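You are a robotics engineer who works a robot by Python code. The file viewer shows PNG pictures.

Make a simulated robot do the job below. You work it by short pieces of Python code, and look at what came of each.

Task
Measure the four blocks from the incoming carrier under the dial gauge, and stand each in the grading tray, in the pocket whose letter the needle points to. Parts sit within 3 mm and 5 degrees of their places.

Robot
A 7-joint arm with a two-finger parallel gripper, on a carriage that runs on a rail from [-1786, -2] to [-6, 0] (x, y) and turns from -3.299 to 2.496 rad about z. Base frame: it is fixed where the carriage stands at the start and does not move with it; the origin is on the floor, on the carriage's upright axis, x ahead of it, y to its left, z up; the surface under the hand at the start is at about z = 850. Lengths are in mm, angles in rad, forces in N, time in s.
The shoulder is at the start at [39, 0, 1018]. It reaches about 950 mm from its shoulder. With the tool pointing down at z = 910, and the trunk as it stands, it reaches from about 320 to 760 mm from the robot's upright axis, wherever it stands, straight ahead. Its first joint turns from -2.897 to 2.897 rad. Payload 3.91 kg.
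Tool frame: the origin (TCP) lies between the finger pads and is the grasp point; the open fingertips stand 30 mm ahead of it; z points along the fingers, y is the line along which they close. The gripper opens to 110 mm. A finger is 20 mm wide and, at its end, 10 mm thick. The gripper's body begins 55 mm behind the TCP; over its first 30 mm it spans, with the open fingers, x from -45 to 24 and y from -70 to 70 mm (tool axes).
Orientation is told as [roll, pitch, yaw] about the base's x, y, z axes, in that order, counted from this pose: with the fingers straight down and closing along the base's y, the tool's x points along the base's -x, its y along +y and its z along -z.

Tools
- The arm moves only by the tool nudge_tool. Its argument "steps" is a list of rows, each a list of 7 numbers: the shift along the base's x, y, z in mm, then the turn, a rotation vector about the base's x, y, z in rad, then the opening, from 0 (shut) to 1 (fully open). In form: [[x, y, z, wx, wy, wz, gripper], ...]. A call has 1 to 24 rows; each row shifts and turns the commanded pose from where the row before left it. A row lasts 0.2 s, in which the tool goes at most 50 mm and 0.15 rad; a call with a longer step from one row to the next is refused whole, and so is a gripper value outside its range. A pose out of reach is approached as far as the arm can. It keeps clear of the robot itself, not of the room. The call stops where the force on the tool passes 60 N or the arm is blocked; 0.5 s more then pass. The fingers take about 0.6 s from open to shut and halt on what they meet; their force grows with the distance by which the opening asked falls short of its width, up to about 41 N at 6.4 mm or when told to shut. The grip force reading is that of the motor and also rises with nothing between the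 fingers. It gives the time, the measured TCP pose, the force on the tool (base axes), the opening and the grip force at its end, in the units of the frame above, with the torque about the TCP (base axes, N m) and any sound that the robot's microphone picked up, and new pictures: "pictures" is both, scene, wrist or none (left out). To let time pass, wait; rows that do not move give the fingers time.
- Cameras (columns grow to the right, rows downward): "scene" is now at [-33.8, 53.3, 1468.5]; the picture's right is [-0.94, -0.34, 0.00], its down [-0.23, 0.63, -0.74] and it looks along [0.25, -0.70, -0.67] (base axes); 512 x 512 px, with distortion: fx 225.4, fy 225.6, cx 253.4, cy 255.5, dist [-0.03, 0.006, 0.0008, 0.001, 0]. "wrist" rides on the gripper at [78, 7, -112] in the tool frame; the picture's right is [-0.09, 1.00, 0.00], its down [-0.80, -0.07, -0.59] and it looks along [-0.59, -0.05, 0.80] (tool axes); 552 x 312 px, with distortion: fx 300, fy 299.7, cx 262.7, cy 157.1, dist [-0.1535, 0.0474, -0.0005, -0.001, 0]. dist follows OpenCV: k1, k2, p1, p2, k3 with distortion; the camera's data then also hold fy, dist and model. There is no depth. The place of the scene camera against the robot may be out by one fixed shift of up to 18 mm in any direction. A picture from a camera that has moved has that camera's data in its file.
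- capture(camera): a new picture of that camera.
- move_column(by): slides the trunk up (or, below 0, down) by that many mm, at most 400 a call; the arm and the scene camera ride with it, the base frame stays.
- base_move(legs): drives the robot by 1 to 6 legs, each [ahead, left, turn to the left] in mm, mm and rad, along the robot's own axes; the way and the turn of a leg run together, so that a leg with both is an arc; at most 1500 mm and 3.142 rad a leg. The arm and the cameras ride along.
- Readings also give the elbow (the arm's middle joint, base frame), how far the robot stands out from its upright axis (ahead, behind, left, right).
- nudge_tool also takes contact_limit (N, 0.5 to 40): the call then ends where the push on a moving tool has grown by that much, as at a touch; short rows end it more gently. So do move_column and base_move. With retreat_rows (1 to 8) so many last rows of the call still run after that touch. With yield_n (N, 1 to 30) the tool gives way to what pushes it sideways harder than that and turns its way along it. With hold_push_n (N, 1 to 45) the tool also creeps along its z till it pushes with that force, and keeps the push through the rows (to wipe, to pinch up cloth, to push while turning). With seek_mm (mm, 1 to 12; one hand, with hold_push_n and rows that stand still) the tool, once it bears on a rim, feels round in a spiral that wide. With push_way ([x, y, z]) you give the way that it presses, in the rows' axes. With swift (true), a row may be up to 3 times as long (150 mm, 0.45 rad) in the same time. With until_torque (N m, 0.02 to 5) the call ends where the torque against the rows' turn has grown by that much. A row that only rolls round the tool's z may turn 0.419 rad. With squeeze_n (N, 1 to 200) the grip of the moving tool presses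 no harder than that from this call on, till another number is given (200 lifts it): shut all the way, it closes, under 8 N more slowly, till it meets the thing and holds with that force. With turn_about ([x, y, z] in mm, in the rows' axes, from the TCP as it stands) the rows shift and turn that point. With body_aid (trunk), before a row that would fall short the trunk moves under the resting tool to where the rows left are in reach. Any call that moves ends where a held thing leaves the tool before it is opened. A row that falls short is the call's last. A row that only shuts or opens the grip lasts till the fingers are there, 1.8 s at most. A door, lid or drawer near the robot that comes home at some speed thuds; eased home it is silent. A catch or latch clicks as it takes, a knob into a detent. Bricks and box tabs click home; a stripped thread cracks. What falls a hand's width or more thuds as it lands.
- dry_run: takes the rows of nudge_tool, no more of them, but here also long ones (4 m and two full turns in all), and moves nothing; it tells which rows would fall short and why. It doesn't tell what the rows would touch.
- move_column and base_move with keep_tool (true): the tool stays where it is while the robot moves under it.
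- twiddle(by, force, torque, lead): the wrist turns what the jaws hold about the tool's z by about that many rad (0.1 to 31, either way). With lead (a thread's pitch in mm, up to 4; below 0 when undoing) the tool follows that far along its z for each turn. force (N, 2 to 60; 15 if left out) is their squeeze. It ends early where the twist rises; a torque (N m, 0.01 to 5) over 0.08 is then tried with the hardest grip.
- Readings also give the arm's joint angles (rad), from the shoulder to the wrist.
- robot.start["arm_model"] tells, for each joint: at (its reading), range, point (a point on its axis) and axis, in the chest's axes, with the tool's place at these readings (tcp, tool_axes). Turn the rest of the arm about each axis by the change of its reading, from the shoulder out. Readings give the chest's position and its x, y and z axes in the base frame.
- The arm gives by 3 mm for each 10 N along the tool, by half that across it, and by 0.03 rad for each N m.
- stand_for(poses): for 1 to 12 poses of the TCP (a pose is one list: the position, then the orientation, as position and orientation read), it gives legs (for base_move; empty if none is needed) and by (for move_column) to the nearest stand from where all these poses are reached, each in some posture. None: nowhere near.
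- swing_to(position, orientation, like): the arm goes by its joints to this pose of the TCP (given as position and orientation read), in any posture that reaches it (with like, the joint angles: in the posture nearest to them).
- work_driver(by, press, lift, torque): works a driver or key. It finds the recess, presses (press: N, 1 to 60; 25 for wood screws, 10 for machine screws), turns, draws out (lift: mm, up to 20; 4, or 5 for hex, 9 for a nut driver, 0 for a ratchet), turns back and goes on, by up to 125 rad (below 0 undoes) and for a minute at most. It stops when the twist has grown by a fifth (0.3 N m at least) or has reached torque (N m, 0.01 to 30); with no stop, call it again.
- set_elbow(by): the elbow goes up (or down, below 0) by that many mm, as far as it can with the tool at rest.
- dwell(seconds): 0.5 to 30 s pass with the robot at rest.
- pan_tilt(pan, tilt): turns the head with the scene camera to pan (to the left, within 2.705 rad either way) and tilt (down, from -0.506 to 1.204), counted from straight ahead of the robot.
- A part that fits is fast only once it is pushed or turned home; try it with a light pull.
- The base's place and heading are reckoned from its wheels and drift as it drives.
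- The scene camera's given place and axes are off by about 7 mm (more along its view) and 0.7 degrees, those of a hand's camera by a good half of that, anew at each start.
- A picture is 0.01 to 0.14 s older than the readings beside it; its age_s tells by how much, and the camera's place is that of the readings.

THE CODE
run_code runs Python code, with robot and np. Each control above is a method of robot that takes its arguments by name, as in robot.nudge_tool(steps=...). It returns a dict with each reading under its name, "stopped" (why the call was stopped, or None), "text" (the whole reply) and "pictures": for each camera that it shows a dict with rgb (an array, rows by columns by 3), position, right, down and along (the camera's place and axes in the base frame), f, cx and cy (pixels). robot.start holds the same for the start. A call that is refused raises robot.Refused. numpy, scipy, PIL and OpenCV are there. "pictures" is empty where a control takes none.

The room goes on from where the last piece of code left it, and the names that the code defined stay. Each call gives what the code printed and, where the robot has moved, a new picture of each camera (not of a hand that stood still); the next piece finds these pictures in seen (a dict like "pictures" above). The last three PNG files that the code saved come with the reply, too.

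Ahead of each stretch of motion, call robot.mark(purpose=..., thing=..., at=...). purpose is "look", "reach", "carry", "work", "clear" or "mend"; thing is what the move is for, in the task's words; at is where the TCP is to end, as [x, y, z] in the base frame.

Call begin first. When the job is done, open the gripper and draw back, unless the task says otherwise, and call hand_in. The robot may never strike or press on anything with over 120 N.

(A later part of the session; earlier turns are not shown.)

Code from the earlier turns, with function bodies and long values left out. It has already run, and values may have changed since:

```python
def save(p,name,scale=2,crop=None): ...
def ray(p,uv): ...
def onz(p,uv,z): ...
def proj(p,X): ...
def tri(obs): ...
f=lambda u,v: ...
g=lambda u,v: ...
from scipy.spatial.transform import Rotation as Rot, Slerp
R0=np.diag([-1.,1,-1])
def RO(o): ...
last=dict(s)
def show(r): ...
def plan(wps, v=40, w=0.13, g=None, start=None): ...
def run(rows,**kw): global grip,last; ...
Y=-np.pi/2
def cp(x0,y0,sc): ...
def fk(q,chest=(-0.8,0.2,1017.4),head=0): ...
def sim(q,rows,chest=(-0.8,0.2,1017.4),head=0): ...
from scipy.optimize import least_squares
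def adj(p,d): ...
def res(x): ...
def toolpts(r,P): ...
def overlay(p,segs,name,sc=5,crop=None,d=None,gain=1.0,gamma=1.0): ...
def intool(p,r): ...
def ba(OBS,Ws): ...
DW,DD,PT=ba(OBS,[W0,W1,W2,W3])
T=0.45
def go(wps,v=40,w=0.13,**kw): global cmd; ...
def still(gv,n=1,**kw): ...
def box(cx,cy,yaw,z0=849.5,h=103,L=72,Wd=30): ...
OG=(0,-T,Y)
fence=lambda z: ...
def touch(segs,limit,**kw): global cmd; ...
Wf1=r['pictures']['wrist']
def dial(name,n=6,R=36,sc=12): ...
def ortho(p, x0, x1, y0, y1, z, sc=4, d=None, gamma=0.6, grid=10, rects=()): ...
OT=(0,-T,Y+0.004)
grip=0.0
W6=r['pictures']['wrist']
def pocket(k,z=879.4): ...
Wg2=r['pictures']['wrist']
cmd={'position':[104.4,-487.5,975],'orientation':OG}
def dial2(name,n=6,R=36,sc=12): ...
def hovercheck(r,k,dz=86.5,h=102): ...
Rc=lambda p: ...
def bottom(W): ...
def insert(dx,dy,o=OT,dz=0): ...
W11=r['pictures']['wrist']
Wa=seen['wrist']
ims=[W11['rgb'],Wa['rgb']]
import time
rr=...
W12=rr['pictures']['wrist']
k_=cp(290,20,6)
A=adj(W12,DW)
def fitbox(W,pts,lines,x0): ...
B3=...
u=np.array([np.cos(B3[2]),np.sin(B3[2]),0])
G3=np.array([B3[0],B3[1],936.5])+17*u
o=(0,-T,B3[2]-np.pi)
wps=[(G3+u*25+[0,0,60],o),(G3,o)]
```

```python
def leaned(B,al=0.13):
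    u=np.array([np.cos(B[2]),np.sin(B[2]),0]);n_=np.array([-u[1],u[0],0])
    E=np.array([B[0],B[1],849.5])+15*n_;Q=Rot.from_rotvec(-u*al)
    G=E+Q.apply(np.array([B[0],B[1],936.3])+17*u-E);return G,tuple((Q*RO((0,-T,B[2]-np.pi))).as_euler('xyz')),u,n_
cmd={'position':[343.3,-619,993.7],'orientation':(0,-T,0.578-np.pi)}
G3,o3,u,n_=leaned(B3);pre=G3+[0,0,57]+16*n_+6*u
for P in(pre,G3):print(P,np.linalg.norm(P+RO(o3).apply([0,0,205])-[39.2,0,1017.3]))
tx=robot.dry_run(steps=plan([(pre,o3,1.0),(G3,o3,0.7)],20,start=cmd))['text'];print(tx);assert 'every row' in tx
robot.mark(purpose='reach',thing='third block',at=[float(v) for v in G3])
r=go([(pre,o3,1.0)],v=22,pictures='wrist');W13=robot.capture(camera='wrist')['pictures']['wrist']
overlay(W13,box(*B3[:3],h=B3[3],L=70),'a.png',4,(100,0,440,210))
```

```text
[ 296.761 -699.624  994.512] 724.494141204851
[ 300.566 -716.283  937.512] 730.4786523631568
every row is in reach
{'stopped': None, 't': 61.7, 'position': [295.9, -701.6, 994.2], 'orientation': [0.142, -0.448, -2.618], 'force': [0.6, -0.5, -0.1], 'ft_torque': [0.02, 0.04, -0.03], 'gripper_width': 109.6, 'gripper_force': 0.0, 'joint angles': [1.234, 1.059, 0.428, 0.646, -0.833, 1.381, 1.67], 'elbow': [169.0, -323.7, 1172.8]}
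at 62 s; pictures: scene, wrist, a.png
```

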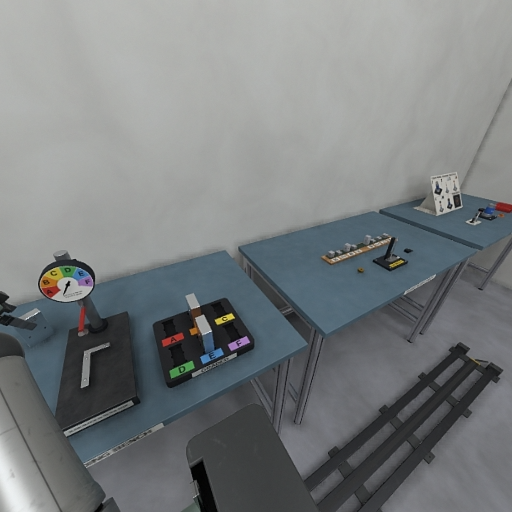

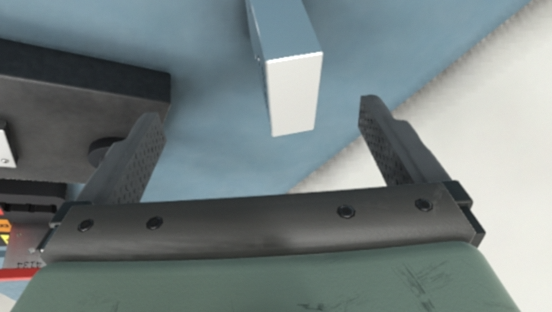

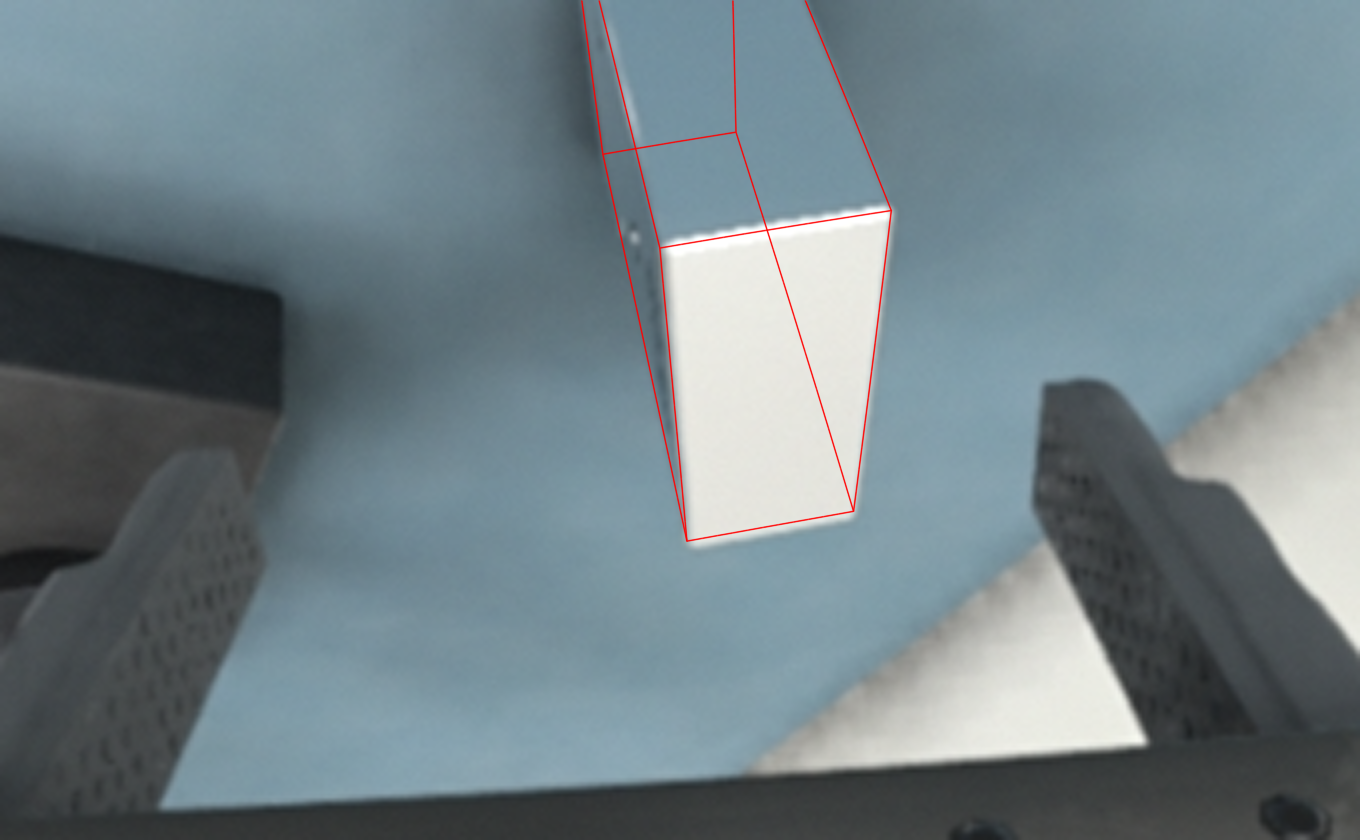

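```python
cmd['position']=np.array(cmd['position'])+[-0.4,-1.0,0]
G3,o3,u,n_=leaned(B3,0.115)
r=go([((pre+G3)/2,o3,0.92),(G3,o3,0.68)],v=18,pictures='wrist');Wa=r['pictures']['wrist']
r=run([[0,0,0,0,0,0,gv] for gv in (0.52,0.44,0.36,0.29,0)],pictures='wrist');Wg3=r['pictures']['wrist']
save(np.hstack([Wa['rgb'][:210,170:350],Wg3['rgb'][:210,170:350],Wg2['rgb'][:210,170:350]]),'a.png',3)
```

```text
{'stopped': None, 't': 62.9, 'position': [300.2, -717.5, 937.4], 'orientation': [0.126, -0.448, -2.611], 'force': [0.3, 0.0, -0.4], 'ft_torque': [0.01, 0.01, -0.01], 'gripper_width': 75.1, 'gripper_force': 0.1, 'joint angles': [1.206, 1.192, 0.398, 0.525, -0.831, 1.36, 1.649], 'elbow': [186.0, -337.2, 1125.5]}
{'stopped': None, 't': 64.9, 'position': [301.7, -716.9, 938.1], 'orientation': [0.126, -0.448, -2.611], 'force': [-0.2, -0.7, -0.6], 'ft_torque': [-0.03, 0.02, 0.01], 'gripper_width': 30.1, 'gripper_force': 40.9, 'joint angles': [1.208, 1.187, 0.398, 0.536, -0.829, 1.356, 1.651], 'elbow': [180.1, -335.0, 1129.4]}
at 65 s; pictures: scene, wrist, a.png
```

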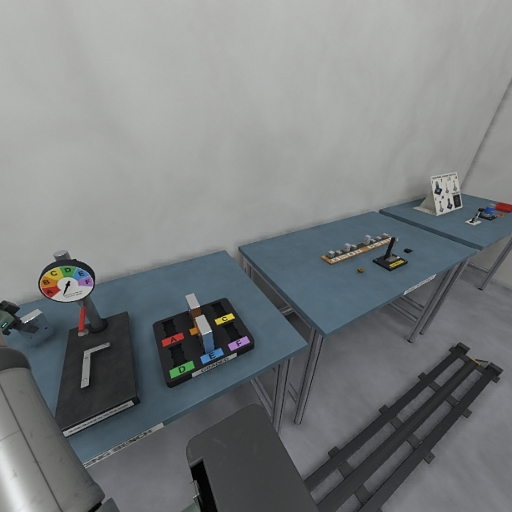

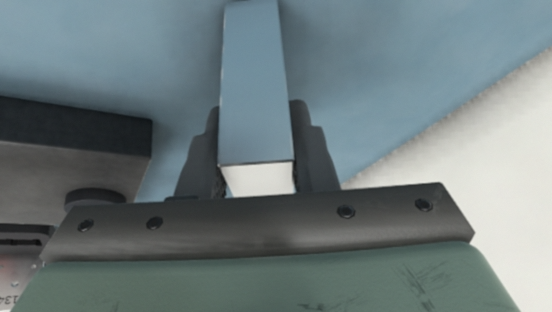

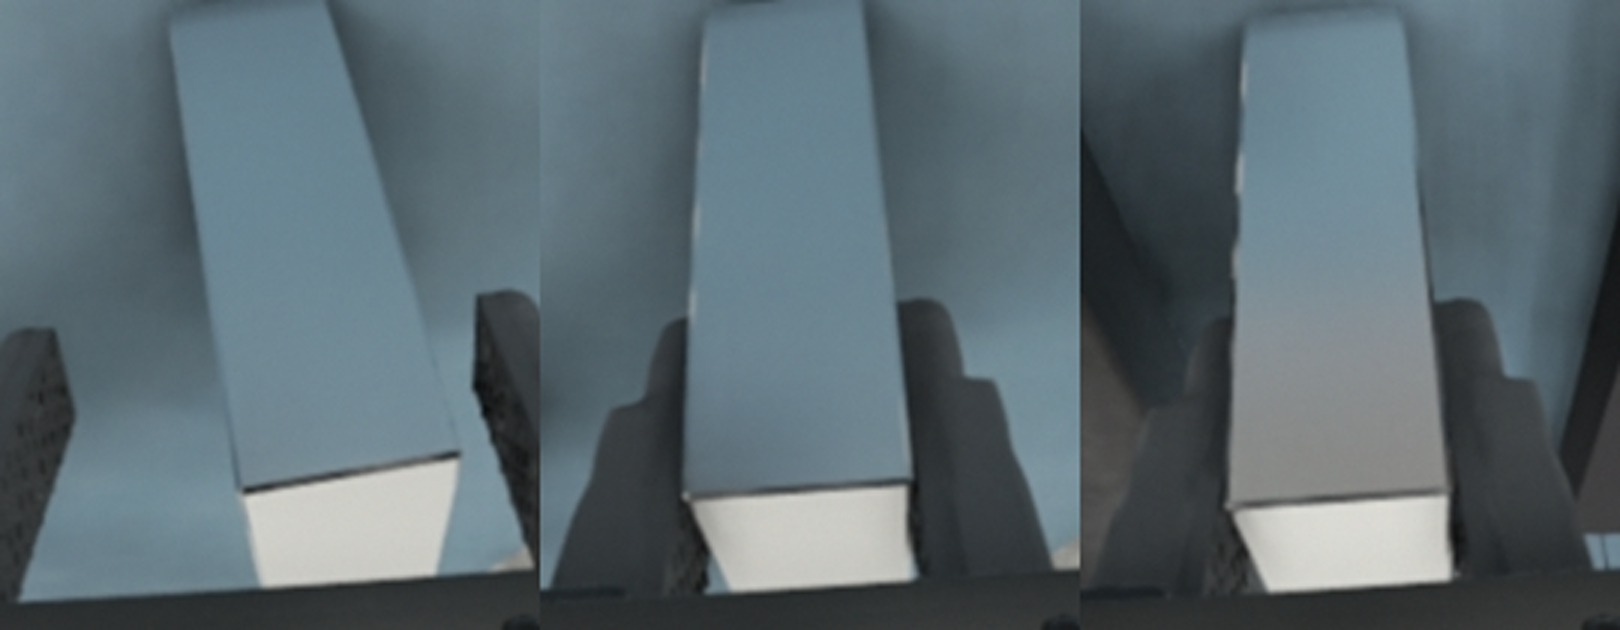

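```python
wps=[((305,-690,970),o3),((310,-600,1006),(0,-T,-2.35)),((270,-480,1006),(0,-T,-1.95)),((200,-432,1006),(0,-T,-1.7)),((112,-428,1004),OG),((102.3,-432,997),OG),((102.3,-436,986),OG)]
tx=robot.dry_run(steps=plan(wps,36,start=cmd))['text'];print(tx);assert 'every row' in tx
robot.mark(purpose='carry',thing='third block',at=[102.3,-436,986])
r=go(wps,v=36,pictures='wrist');W14=r['pictures']['wrist']
overlay(W14,fence(900.7),'a.png',2.5);print(bottom(W14))
```

```text
every row is in reach
{'stopped': None, 't': 69.0, 'position': [101.4, -435.8, 986.6], 'orientation': [-0.002, -0.45, -1.566], 'force': [-0.8, 0.4, -5.9], 'ft_torque': [0.05, -0.02, 0.0], 'gripper_width': 30.2, 'gripper_force': 40.9, 'joint angles': [2.004, 0.096, 0.641, 2.262, -0.382, 0.382, 0.513], 'elbow': [31.5, -70.7, 1395.0]}
[ 103.162 -454.38   900.119]
at 69 s; pictures: scene, wrist, a.png
```

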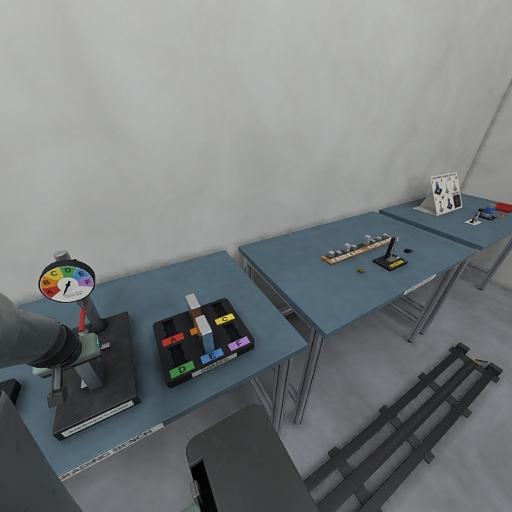

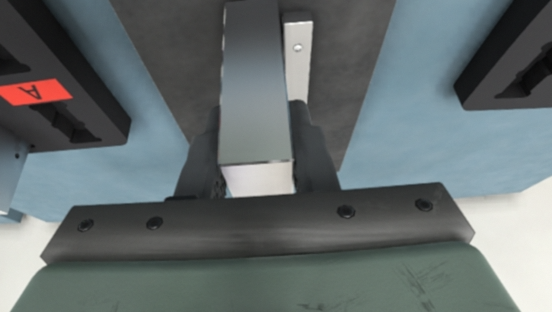

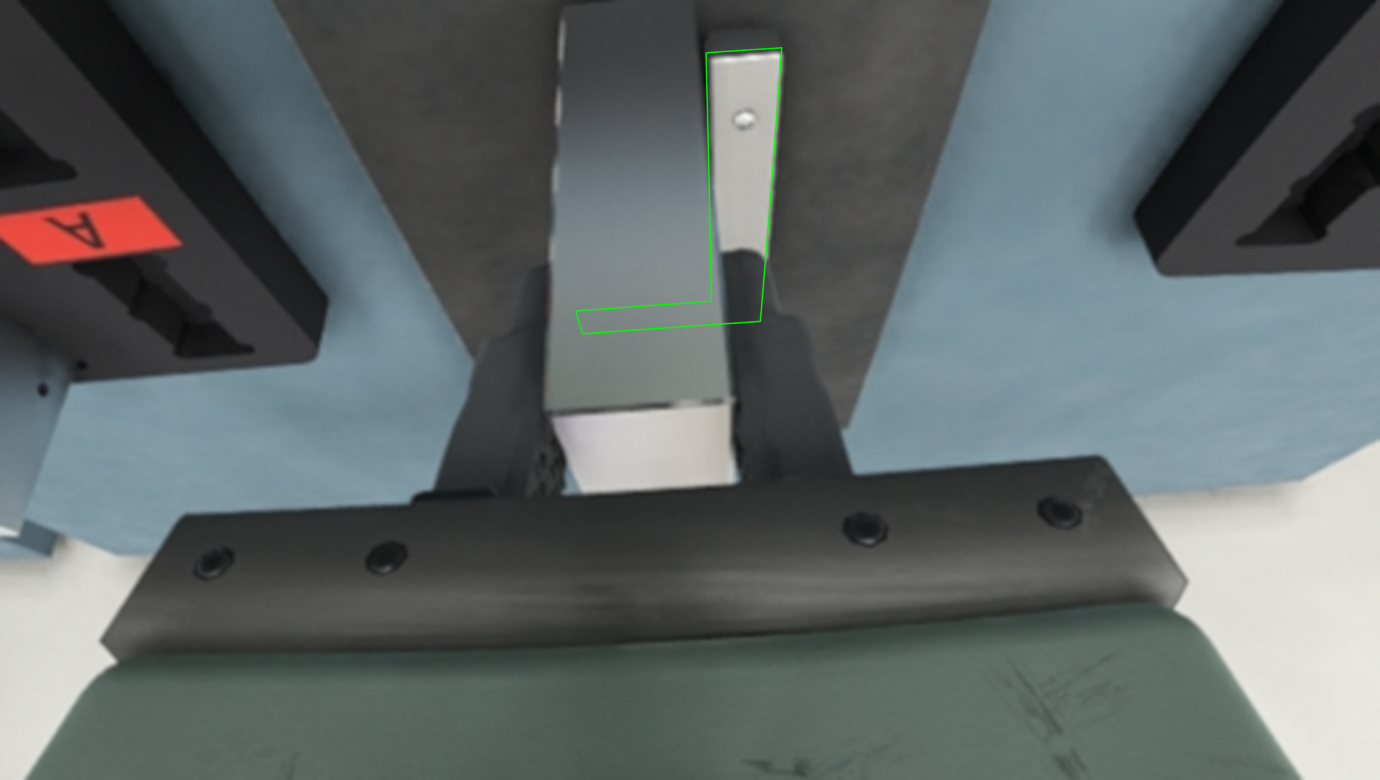

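```python
robot.mark(purpose='work',thing='third block under the dial gauge',at=[104.2,-489.5,976])
r=touch([((102.5,-443,977.5),OG,4),((103.8,-482,977.5),OG,5),((104,-490.3,977.2),OG,1.3)],8,pictures='both')
save(r['pictures']['wrist'],'a.png',2.5);dial('b.png',2)
```

```text
{'stopped': None, 't': 72.8, 'position': [104.5, -487.1, 978.8], 'orientation': [-0.004, -0.443, -1.567], 'force': [-1.3, 3.9, -6.3], 'ft_torque': [0.36, 0.02, -0.07], 'gripper_width': 30.2, 'gripper_force': 40.7, 'joint angles': [1.979, 0.258, 0.644, 2.11, -0.572, 0.443, 0.656], 'elbow': [8.3, -122.8, 1379.4]}
at 73 s; pictures: scene, wrist, a.png, b.png
```

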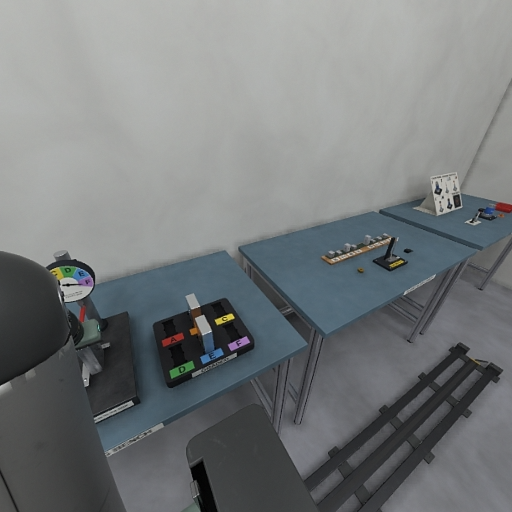

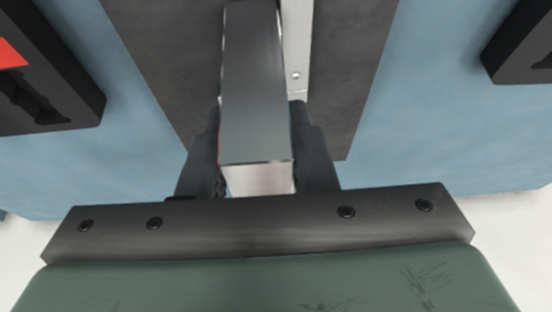

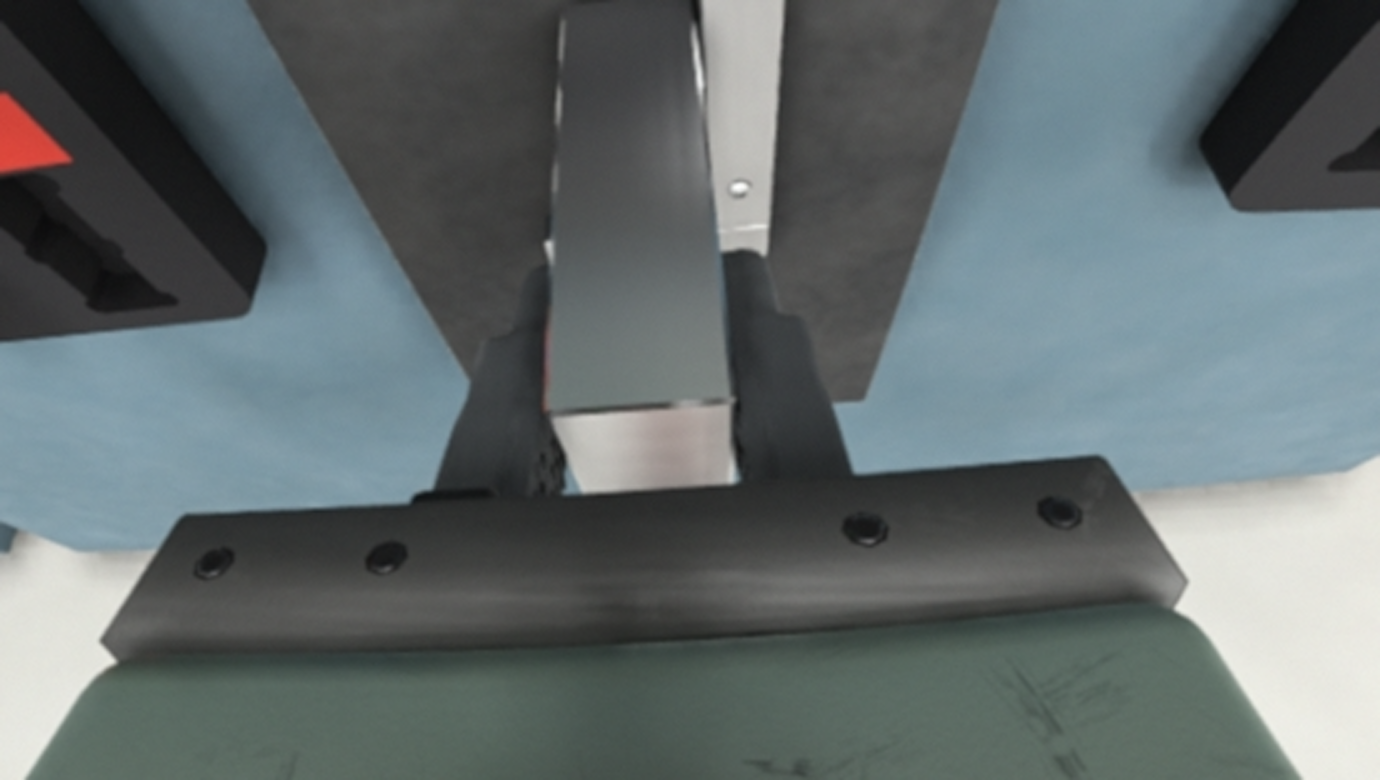

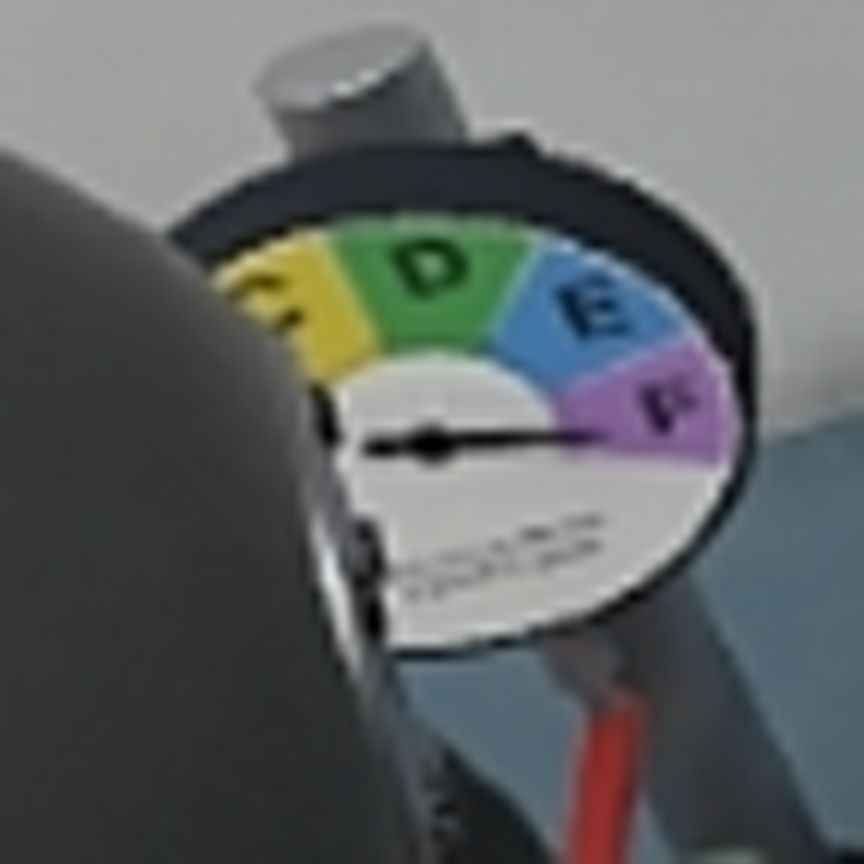

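```python
r=touch([((103.8,-489.5,976.2),OG,1.5),((103.8,-489.5,973.5),OG,0.7)],4)
r=run([[0,0,0,0,0,0,0.36]]*5,pictures='both');rf3=r;Wf3=r['pictures']['wrist']
dial2('a.png',sc=10);save(Wf3,'b.png',2.5);print(bottom(Wf3),bottom(Wf1))
```

```text
{'stopped': "stopped in row 4: the force on the tool changed by as much as was asked; the commanded pose now lies on the row's line, as far along as the tool got", 't': 74.4, 'position': [104.1, -487.9, 977.1], 'orientation': [-0.002, -0.447, -1.567], 'force': [1.0, 2.4, -7.2], 'ft_torque': [0.27, 0.02, -0.02], 'gripper_width': 30.2, 'gripper_force': 40.4, 'joint angles': [1.979, 0.258, 0.641, 2.114, -0.574, 0.435, 0.658], 'elbow': [9.5, -126.1, 1377.8]}
{'stopped': None, 't': 75.5, 'position': [103.8, -488.3, 977.0], 'orientation': [-0.001, -0.447, -1.567], 'force': [-0.1, 0.2, 0.7], 'ft_torque': [-0.02, -0.02, 0.01], 'gripper_width': 39.7, 'gripper_force': 0.0, 'joint angles': [1.977, 0.26, 0.639, 2.112, -0.574, 0.435, 0.656], 'elbow': [7.5, -125.3, 1376.7]}
[ 105.024 -506.997  890.82 ] [ 103.821 -505.819  887.539]
at 76 s; pictures: scene, wrist, a.png, b.png
```

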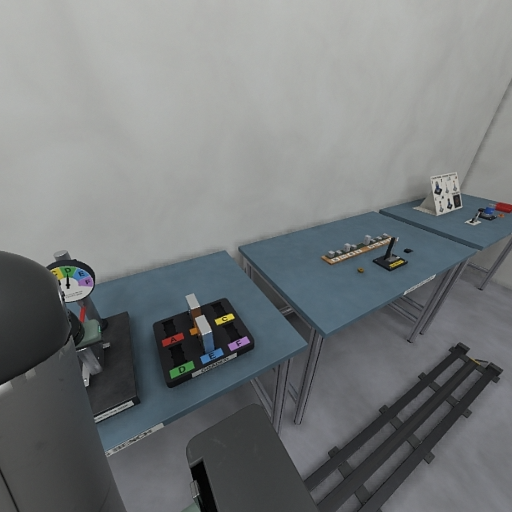

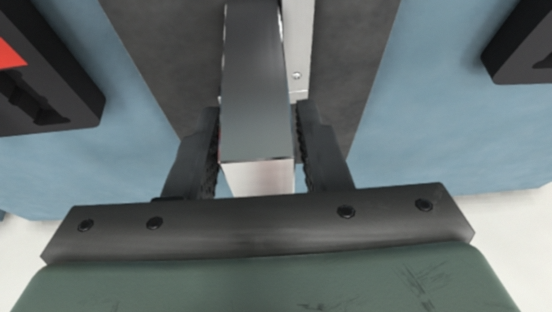

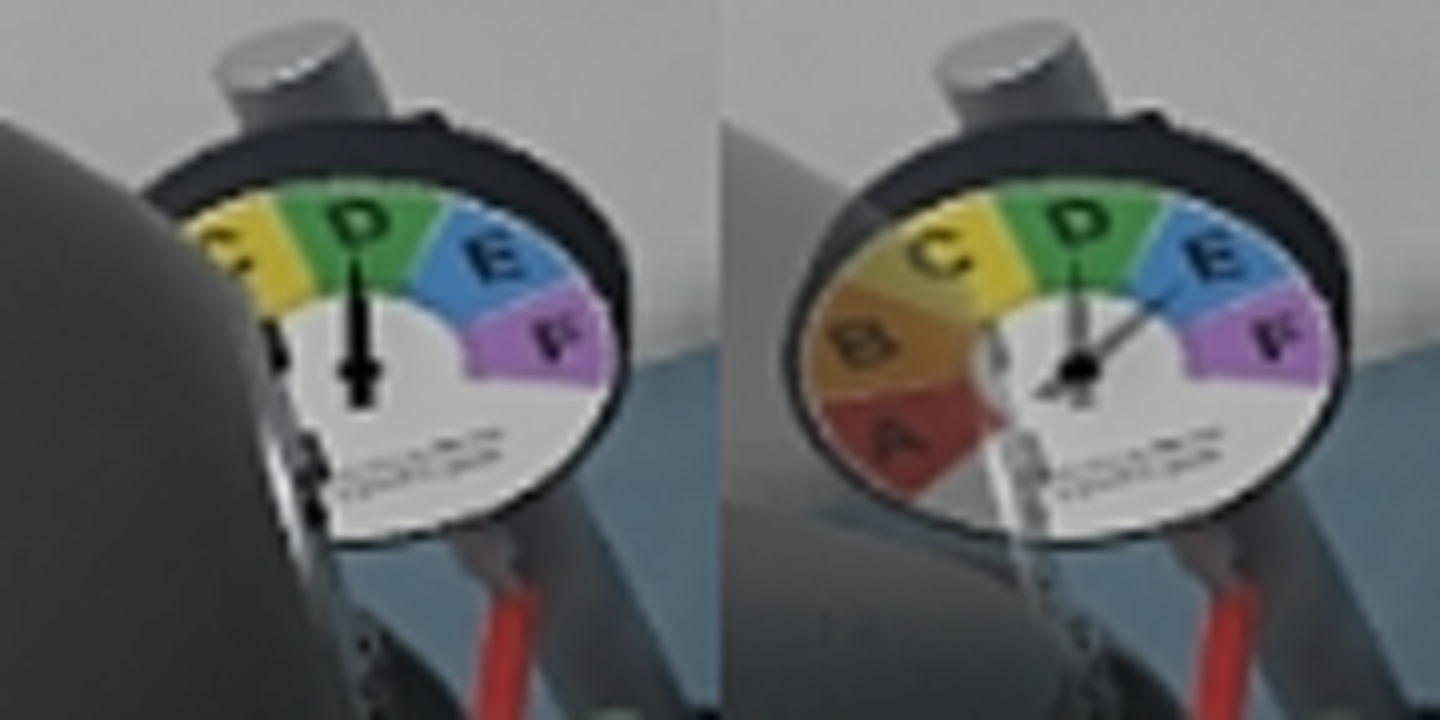

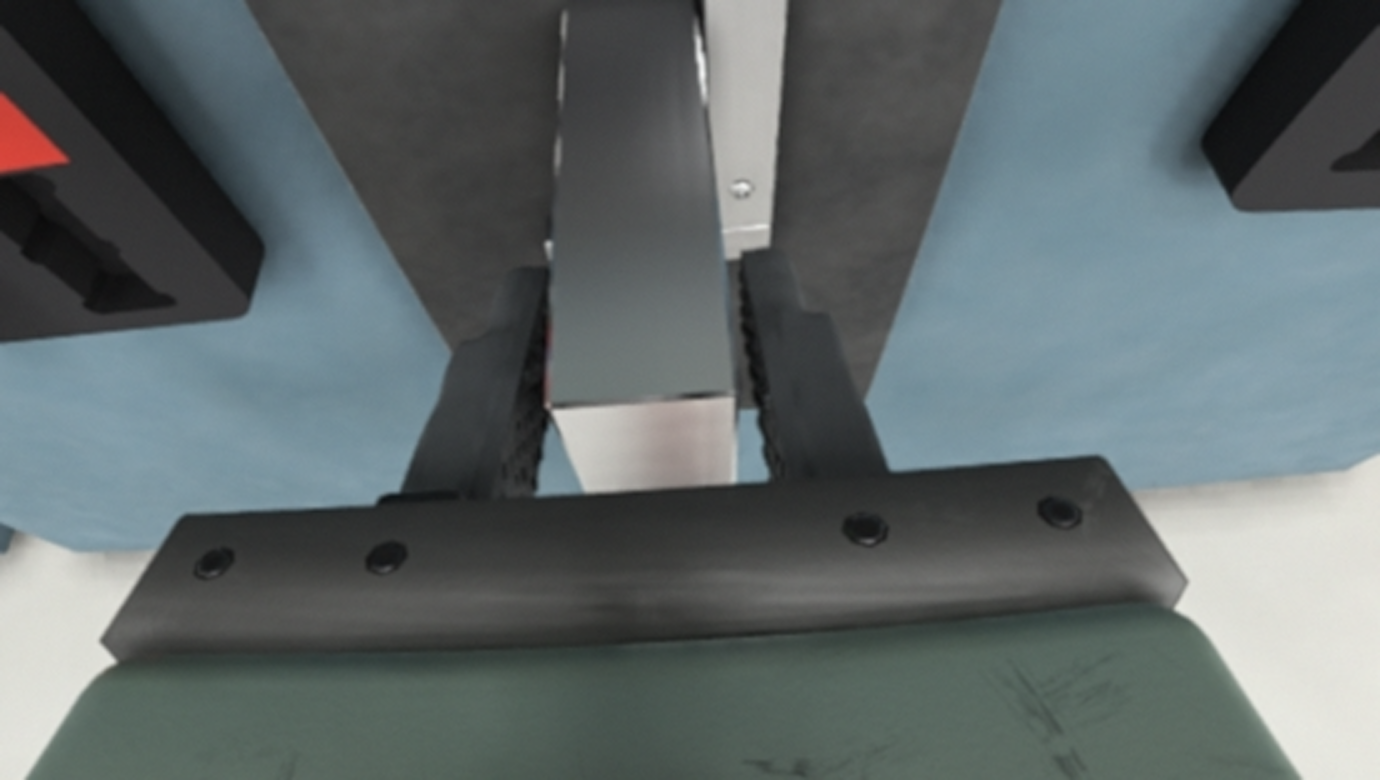

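```python
robot.mark(purpose='reach',thing='third block',at=[104.2,-487.6,974.9])
r=run([[0,1.0,-2.1,0,0,0,0.33],[0,0,0,0,0,0,0]],pictures='wrist');Wr3=r['pictures']['wrist'];cmd={'position':[104.2,-487.6,974.9],'orientation':(0,-T,Y+0.003)}
robot.mark(purpose='carry',thing='third block to pocket D',at=[-104.8,-411,945])
r=go([((85,-452,977.5),OT),((35,-425,1000),OT),((-78,-411,998),OT),((-104.8,-411,978),OT)],v=30,pictures='both');W15=r['pictures']['wrist']
hovercheck(r,'D',h=104);print(bottom(W15))
save(np.hstack([W15['rgb'][:210,170:350],W6['rgb'][:210,170:350]]),'c.png',4)
```

```text
{'stopped': None, 't': 76.2, 'position': [104.3, -489.4, 977.4], 'orientation': [-0.002, -0.447, -1.567], 'force': [-1.2, -2.3, 3.1], 'ft_torque': [0.04, 0.05, 0.01], 'gripper_width': 30.0, 'gripper_force': 40.6, 'joint angles': [1.972, 0.262, 0.635, 2.112, -0.581, 0.433, 0.663], 'elbow': [8.8, -125.4, 1377.4]}
{'stopped': None, 't': 78.8, 'position': [-103.3, -412.5, 978.6], 'orientation': [-0.004, -0.451, -1.563], 'force': [-0.7, 0.1, -5.9], 'ft_torque': [0.07, -0.01, -0.01], 'gripper_width': 30.1, 'gripper_force': 41.2, 'joint angles': [2.494, 0.11, 0.532, 2.269, 0.319, 0.379, -0.686], 'elbow': [-8.7, -59.2, 1394.1]}
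camera [ -97.604 -290.978 1047.382]
[-105.749 -430.202  891.908]
at 79 s; pictures: scene, wrist, a.png, b.png, c.png
```

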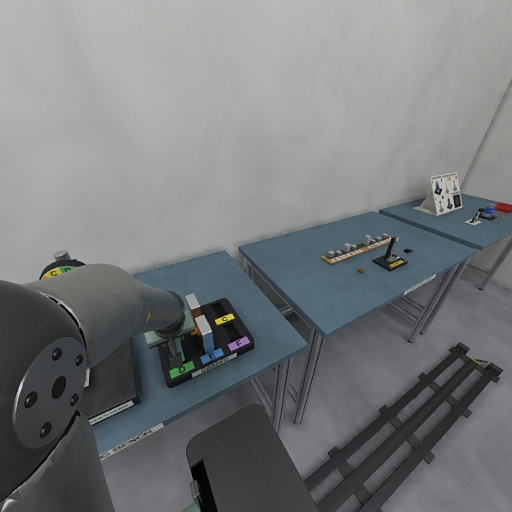

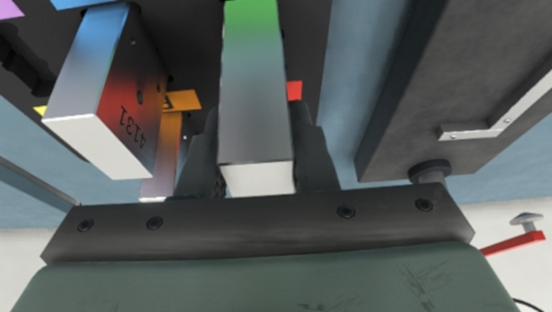

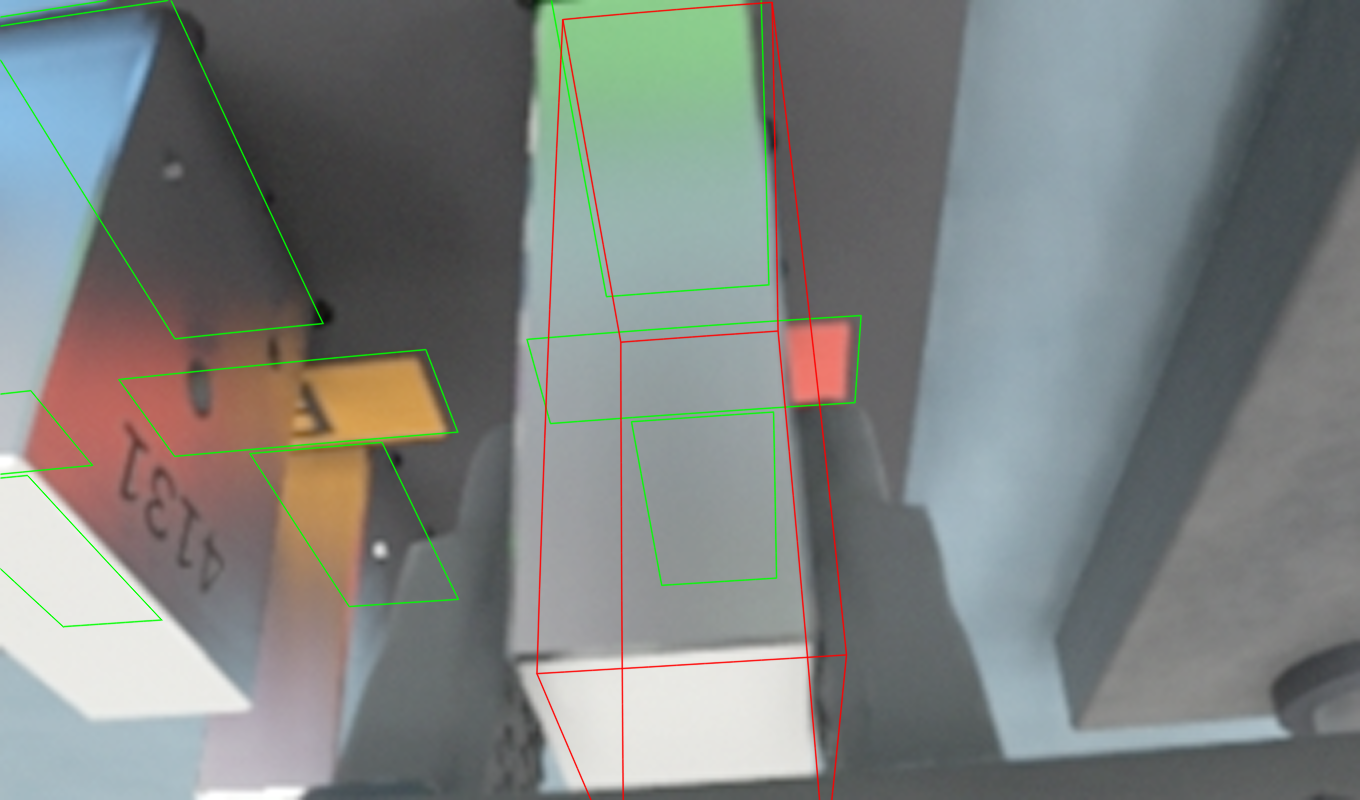

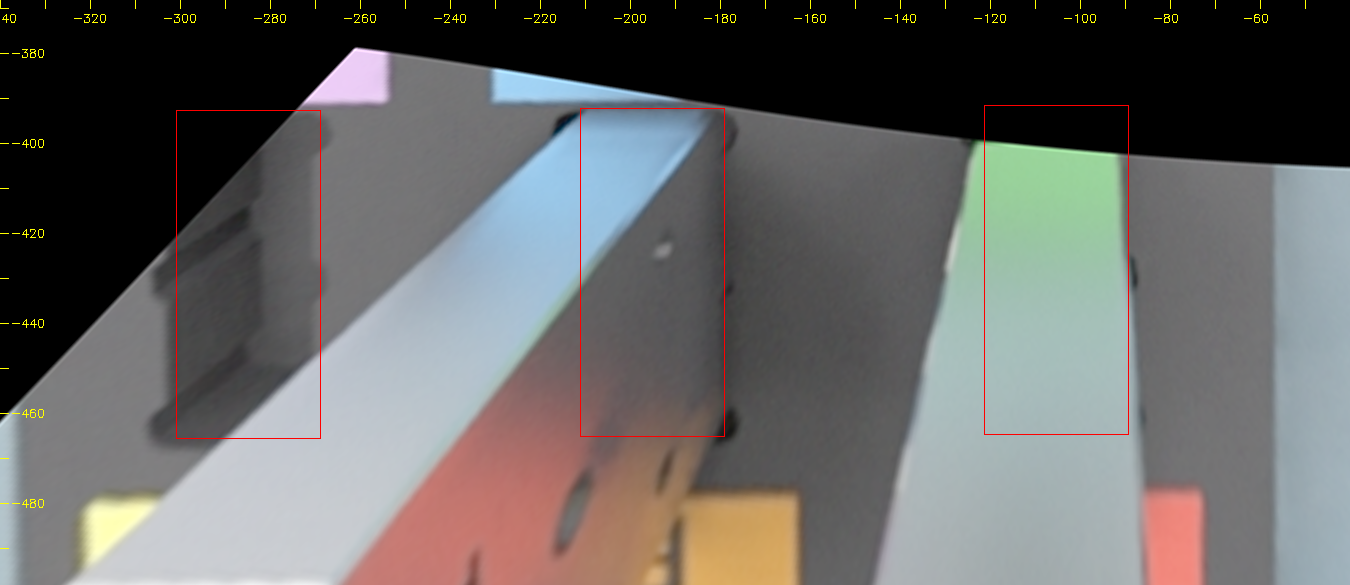

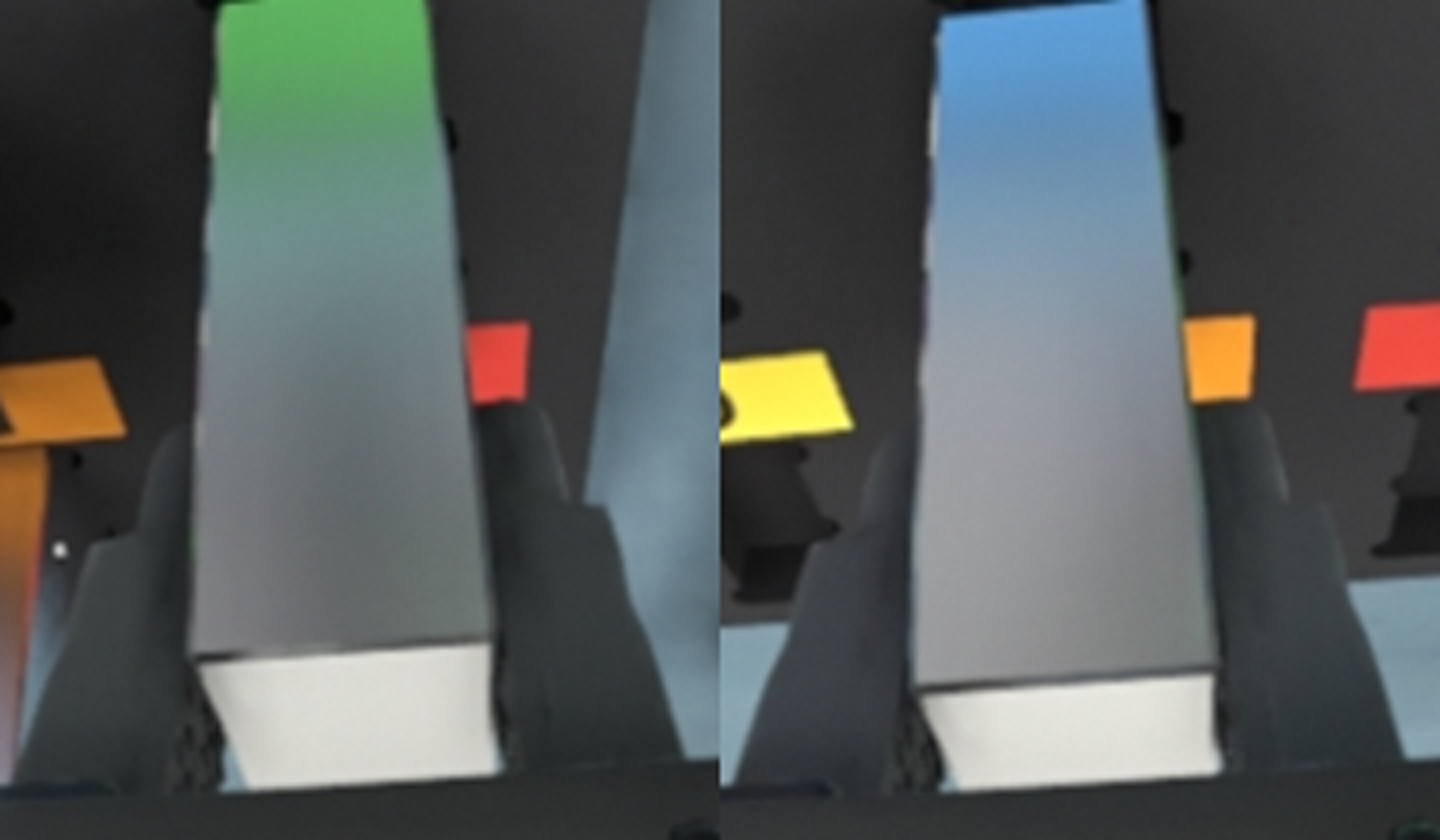

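```python
r=insert(0.0,-0.8,dz=1.5);save(r['pictures']['wrist'],'a.png',2.5)
```

```text
{'stopped': "stopped in row 16: the force on the tool changed by as much as was asked; the commanded pose now lies on the row's line, as far along as the tool got", 't': 82.7, 'position': [-103.9, -412.9, 947.6], 'orientation': [-0.005, -0.449, -1.563], 'force': [-1.0, -0.2, -5.4], 'ft_torque': [0.04, 0.01, -0.04], 'gripper_width': 30.1, 'gripper_force': 40.8, 'joint angles': [2.466, 0.182, 0.513, 2.302, 0.307, 0.279, -0.691], 'elbow': [-29.6, -77.2, 1384.5]}
at 83 s; pictures: scene, wrist, a.png
```

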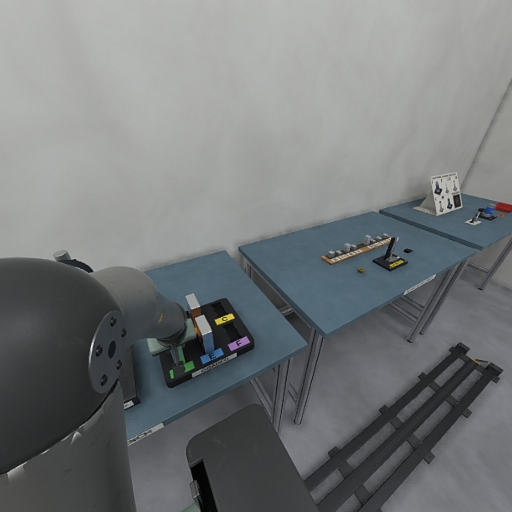

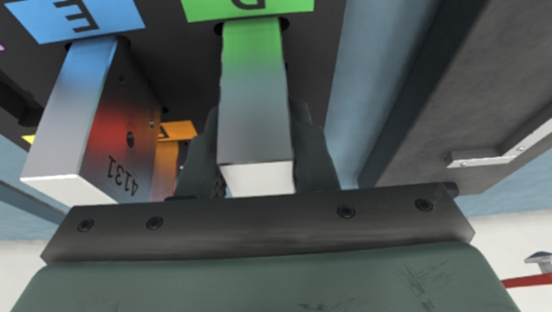

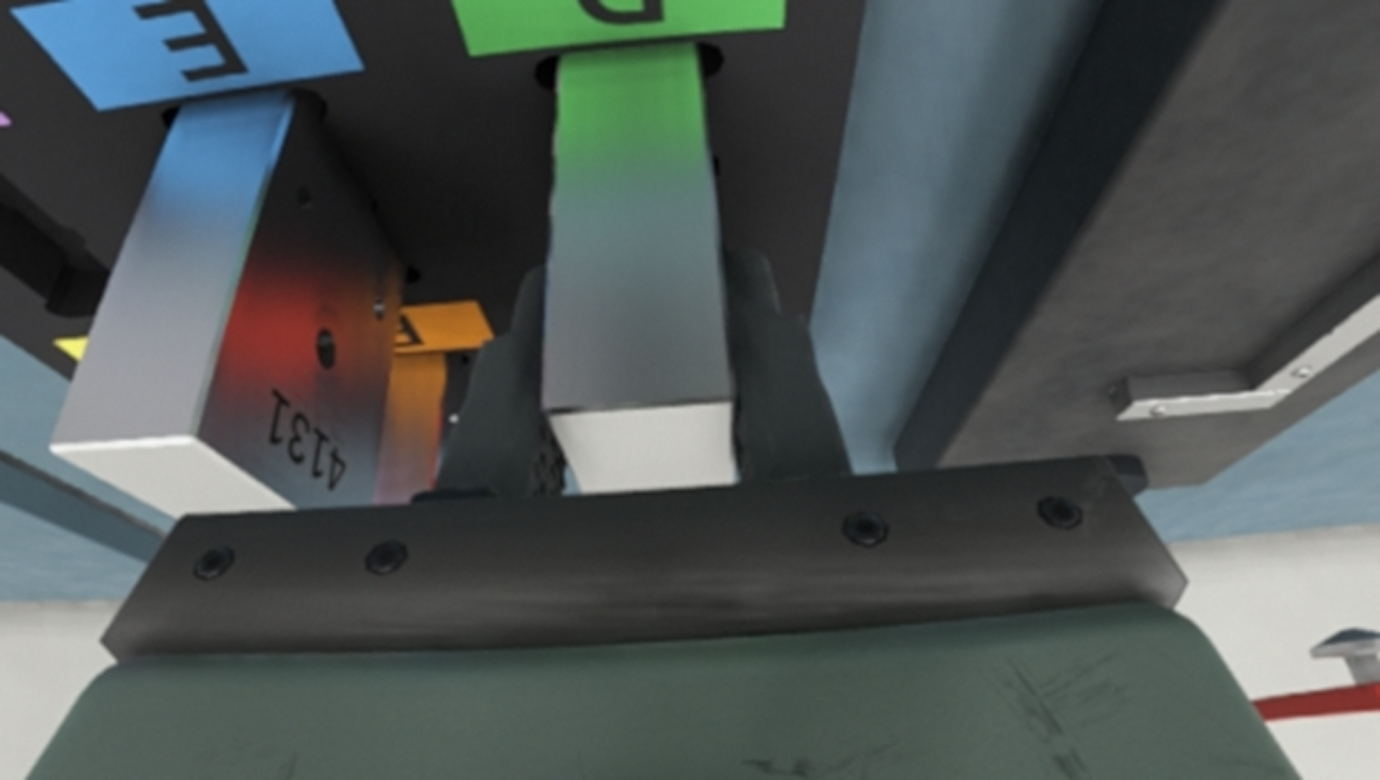

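```python
def handpts(w):
    P=[]
    for k in(-1,1):
        for x in(-10,10):
            P+=[(x,k*w/2,30),(x,k*(w/2+10),30),(x,k*w/2,0),(x,k*(w/2+18),0),(x,k*(w/2+20),-50)]
    for y in np.linspace(-72,72,7):
        for x in(-45,24):
            for z in(-55,-70,-85,-110):P.append((x,y,z))
    for a_ in np.linspace(0,2*np.pi,12,endpoint=False):
        for z in(-140,-205,-250):P.append((52*np.cos(a_),52*np.sin(a_),z))
    P+=[(85+dx,7+dy,-122+dz) for dx in(-25,25) for dy in(-22,22) for dz in(-25,25)]
    return np.array(P,float)
OBST={'table':(-510,700,-980,-285,0,849.5),'carrier':(307,502,-573,-355,0,879.4),'plate':(17,193,-686,-354,0,888),'fence':(70,139,-555,-432,0,901),'lever':(93,117,-620,-510,986,1020),'dial':(35,175,-660,-585,1020,1200),'tray blocks':(-212,-88,-580,-392,0,964)}
def clear(rows,st,extra=None,obst=OBST):
    p=np.array(st['position'],float);R=RO(st['orientation']);m={k:1e9 for k in obst}
    for row in rows:
        for j in range(3):
            p=p+np.array(row[:3])/3;R=Rot.from_rotvec(np.array(row[3:6])/3)*R
            H=handpts(max(30,row[6]*110)) if extra is None else extra
            X=p+R.apply(H@R0)
            for k,b_ in obst.items():
                lo=np.array(b_[::2]);hi=np.array(b_[1::2]);m[k]=min(m[k],np.linalg.norm(np.maximum(0,np.maximum(lo-X,X-hi)),axis=1).min())
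    return {k:round(float(v)) for k,v in m.items() if v<60}
L1=0.72;L2=np.pi/2-L1;ya=-0.058
oF=(0,L1,np.pi/2+ya);zF=RO(oF).apply([0,0,-1]);GF=np.array([579.3,-526,882.5])
oS=(0,-L2,Y);GS=np.array([612,-422,895.5])
o2=(0,np.pi/2-T,-np.pi);G2=np.array([579,-440,902])
P1=[((-104,-388,1010),OT,0.5),((60,-385,1040),(0,-0.2,-1.1),0.65),((300,-410,1040),(0,0,0.1),0.85),((510,-450,1000),(0,.45,1.15),1.0),(GF-70*zF,oF,1.0),(GF,oF,1.0)]
P2=[(GF+[2,20,55],oF,.93),((575,-465,975),(0,0.25,0.75)),((570,-445,980),(0,-0.15,0)),((590,-425,975),(0,-0.5,-0.8)),(GS+[0,0,40],oS),(GS,oS)]
P3=[(GS+[0,35,55],oS,1.0),((570,-405,985),(0,0.1,-2.3),0.7),(G2+[-25,0,55],o2,0.5),(G2,o2,0.5)]
P4=[(G2+[-5,0,75],o2,0),((450,-425,1020),(0,0.45,-2.5)),((250,-420,1015),(0,-0.25,-1.8)),((112,-428,1004),OG),((102.3,-436,986),OG),((104,-487,976),OG)]
st=dict(cmd);q=last['joint angles'];gs=grip
for P in(P1,P2,P3,P4):
    for wp in P:
        rows=plan([wp],40,start=st);q=sim(q,rows)[-1];print(len(rows),q.round(2),clear(rows,st),fk(q)[2][3].round());st={'position':wp[0],'orientation':wp[1]};grip=rows[-1][6]
    print()
grip=gs
print(robot.dry_run(steps=plan(P1+P2+P3,400,3,start=cmd))['text'])
```

```text
2 [ 2.55 -0.02  0.53  2.29  0.43  0.49 -0.8 ] {'tray blocks': 0} [  27.  -31. 1398.]
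5 [ 2.36 -0.06  0.78  2.17  0.17  0.84 -0.59] {'tray blocks': 17} [  53.  -23. 1398.]
10 [ 1.77  0.46  1.01  1.74 -0.42  1.17 -0.75] {} [  33. -188. 1350.]
9 [ 1.09  0.87  0.86  1.24 -1.09  1.41 -1.31] {} [ 206. -257. 1245.]
4 [ 0.94  1.    0.74  1.21 -1.45  1.19 -1.39] {'table': 56, 'carrier': 30} [ 256. -256. 1200.]
2 [ 0.95  1.12  0.7   1.09 -1.49  1.11 -1.43] {'table': 4, 'carrier': 5} [ 265. -275. 1156.]

2 [ 0.95  1.03  0.74  1.13 -1.44  1.18 -1.46] {'table': 13, 'carrier': 9} [ 257. -262. 1189.]
7 [ 0.86  1.17  0.87  0.57 -1.01  1.67 -1.2 ] {'table': 60, 'carrier': 35} [ 296. -253. 1143.]
7 [ 1.13  1.03  0.99  0.98 -0.75  1.32 -0.37] {} [ 211. -291. 1194.]
7 [ 1.07  0.77  0.72  1.41 -0.88  0.75  0.73] {} [ 198. -239. 1269.]
7 [ 0.57  0.87  0.22  1.3  -1.23  0.99  1.86] {'table': 59, 'carrier': 57} [ 308. -162. 1235.]
1 [ 0.56  0.92  0.2   1.31 -1.27  0.95  1.94] {'table': 19, 'carrier': 42} [ 320. -165. 1217.]

2 [ 0.53  0.81  0.24  1.37 -1.22  1.02  1.9 ] {'table': 28, 'carrier': 43} [ 304. -145. 1252.]
10 [ 0.95  0.9   0.58  0.99 -0.36  1.34  1.82] {} [ 241. -246. 1228.]
10 [1.66 1.11 1.16 1.68 0.21 0.16 1.74] {} [  43. -348. 1173.]
2 [1.59 1.23 1.13 1.62 0.18 0.11 1.69] {'table': 30, 'carrier': 10} [  68. -364. 1127.]

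2 [1.6  1.07 1.14 1.63 0.24 0.19 1.78] {'table': 43, 'carrier': 20} [  63. -341. 1187.]
8 [ 1.48  0.74  0.87  1.4  -0.1   1.14  1.75] {} [  92. -270. 1282.]
8 [ 1.79  0.29  0.88  1.97 -0.54  0.89  1.18] {} [  39. -135. 1375.]
4 [ 2.21  0.05  0.88  2.26 -0.34  0.43  0.5 ] {} [  36.  -52. 1396.]
1 [ 2.19  0.12  0.84  2.26 -0.47  0.39  0.6 ] {'fence': 54, 'lever': 57} [  22.  -73. 1392.]
2 [ 2.06  0.28  0.74  2.13 -0.66  0.44  0.74] {'plate': 57, 'fence': 44, 'lever': 15} [   0. -127. 1376.]

every row is in reach
at 83 s; pictures: scene, wrist
```

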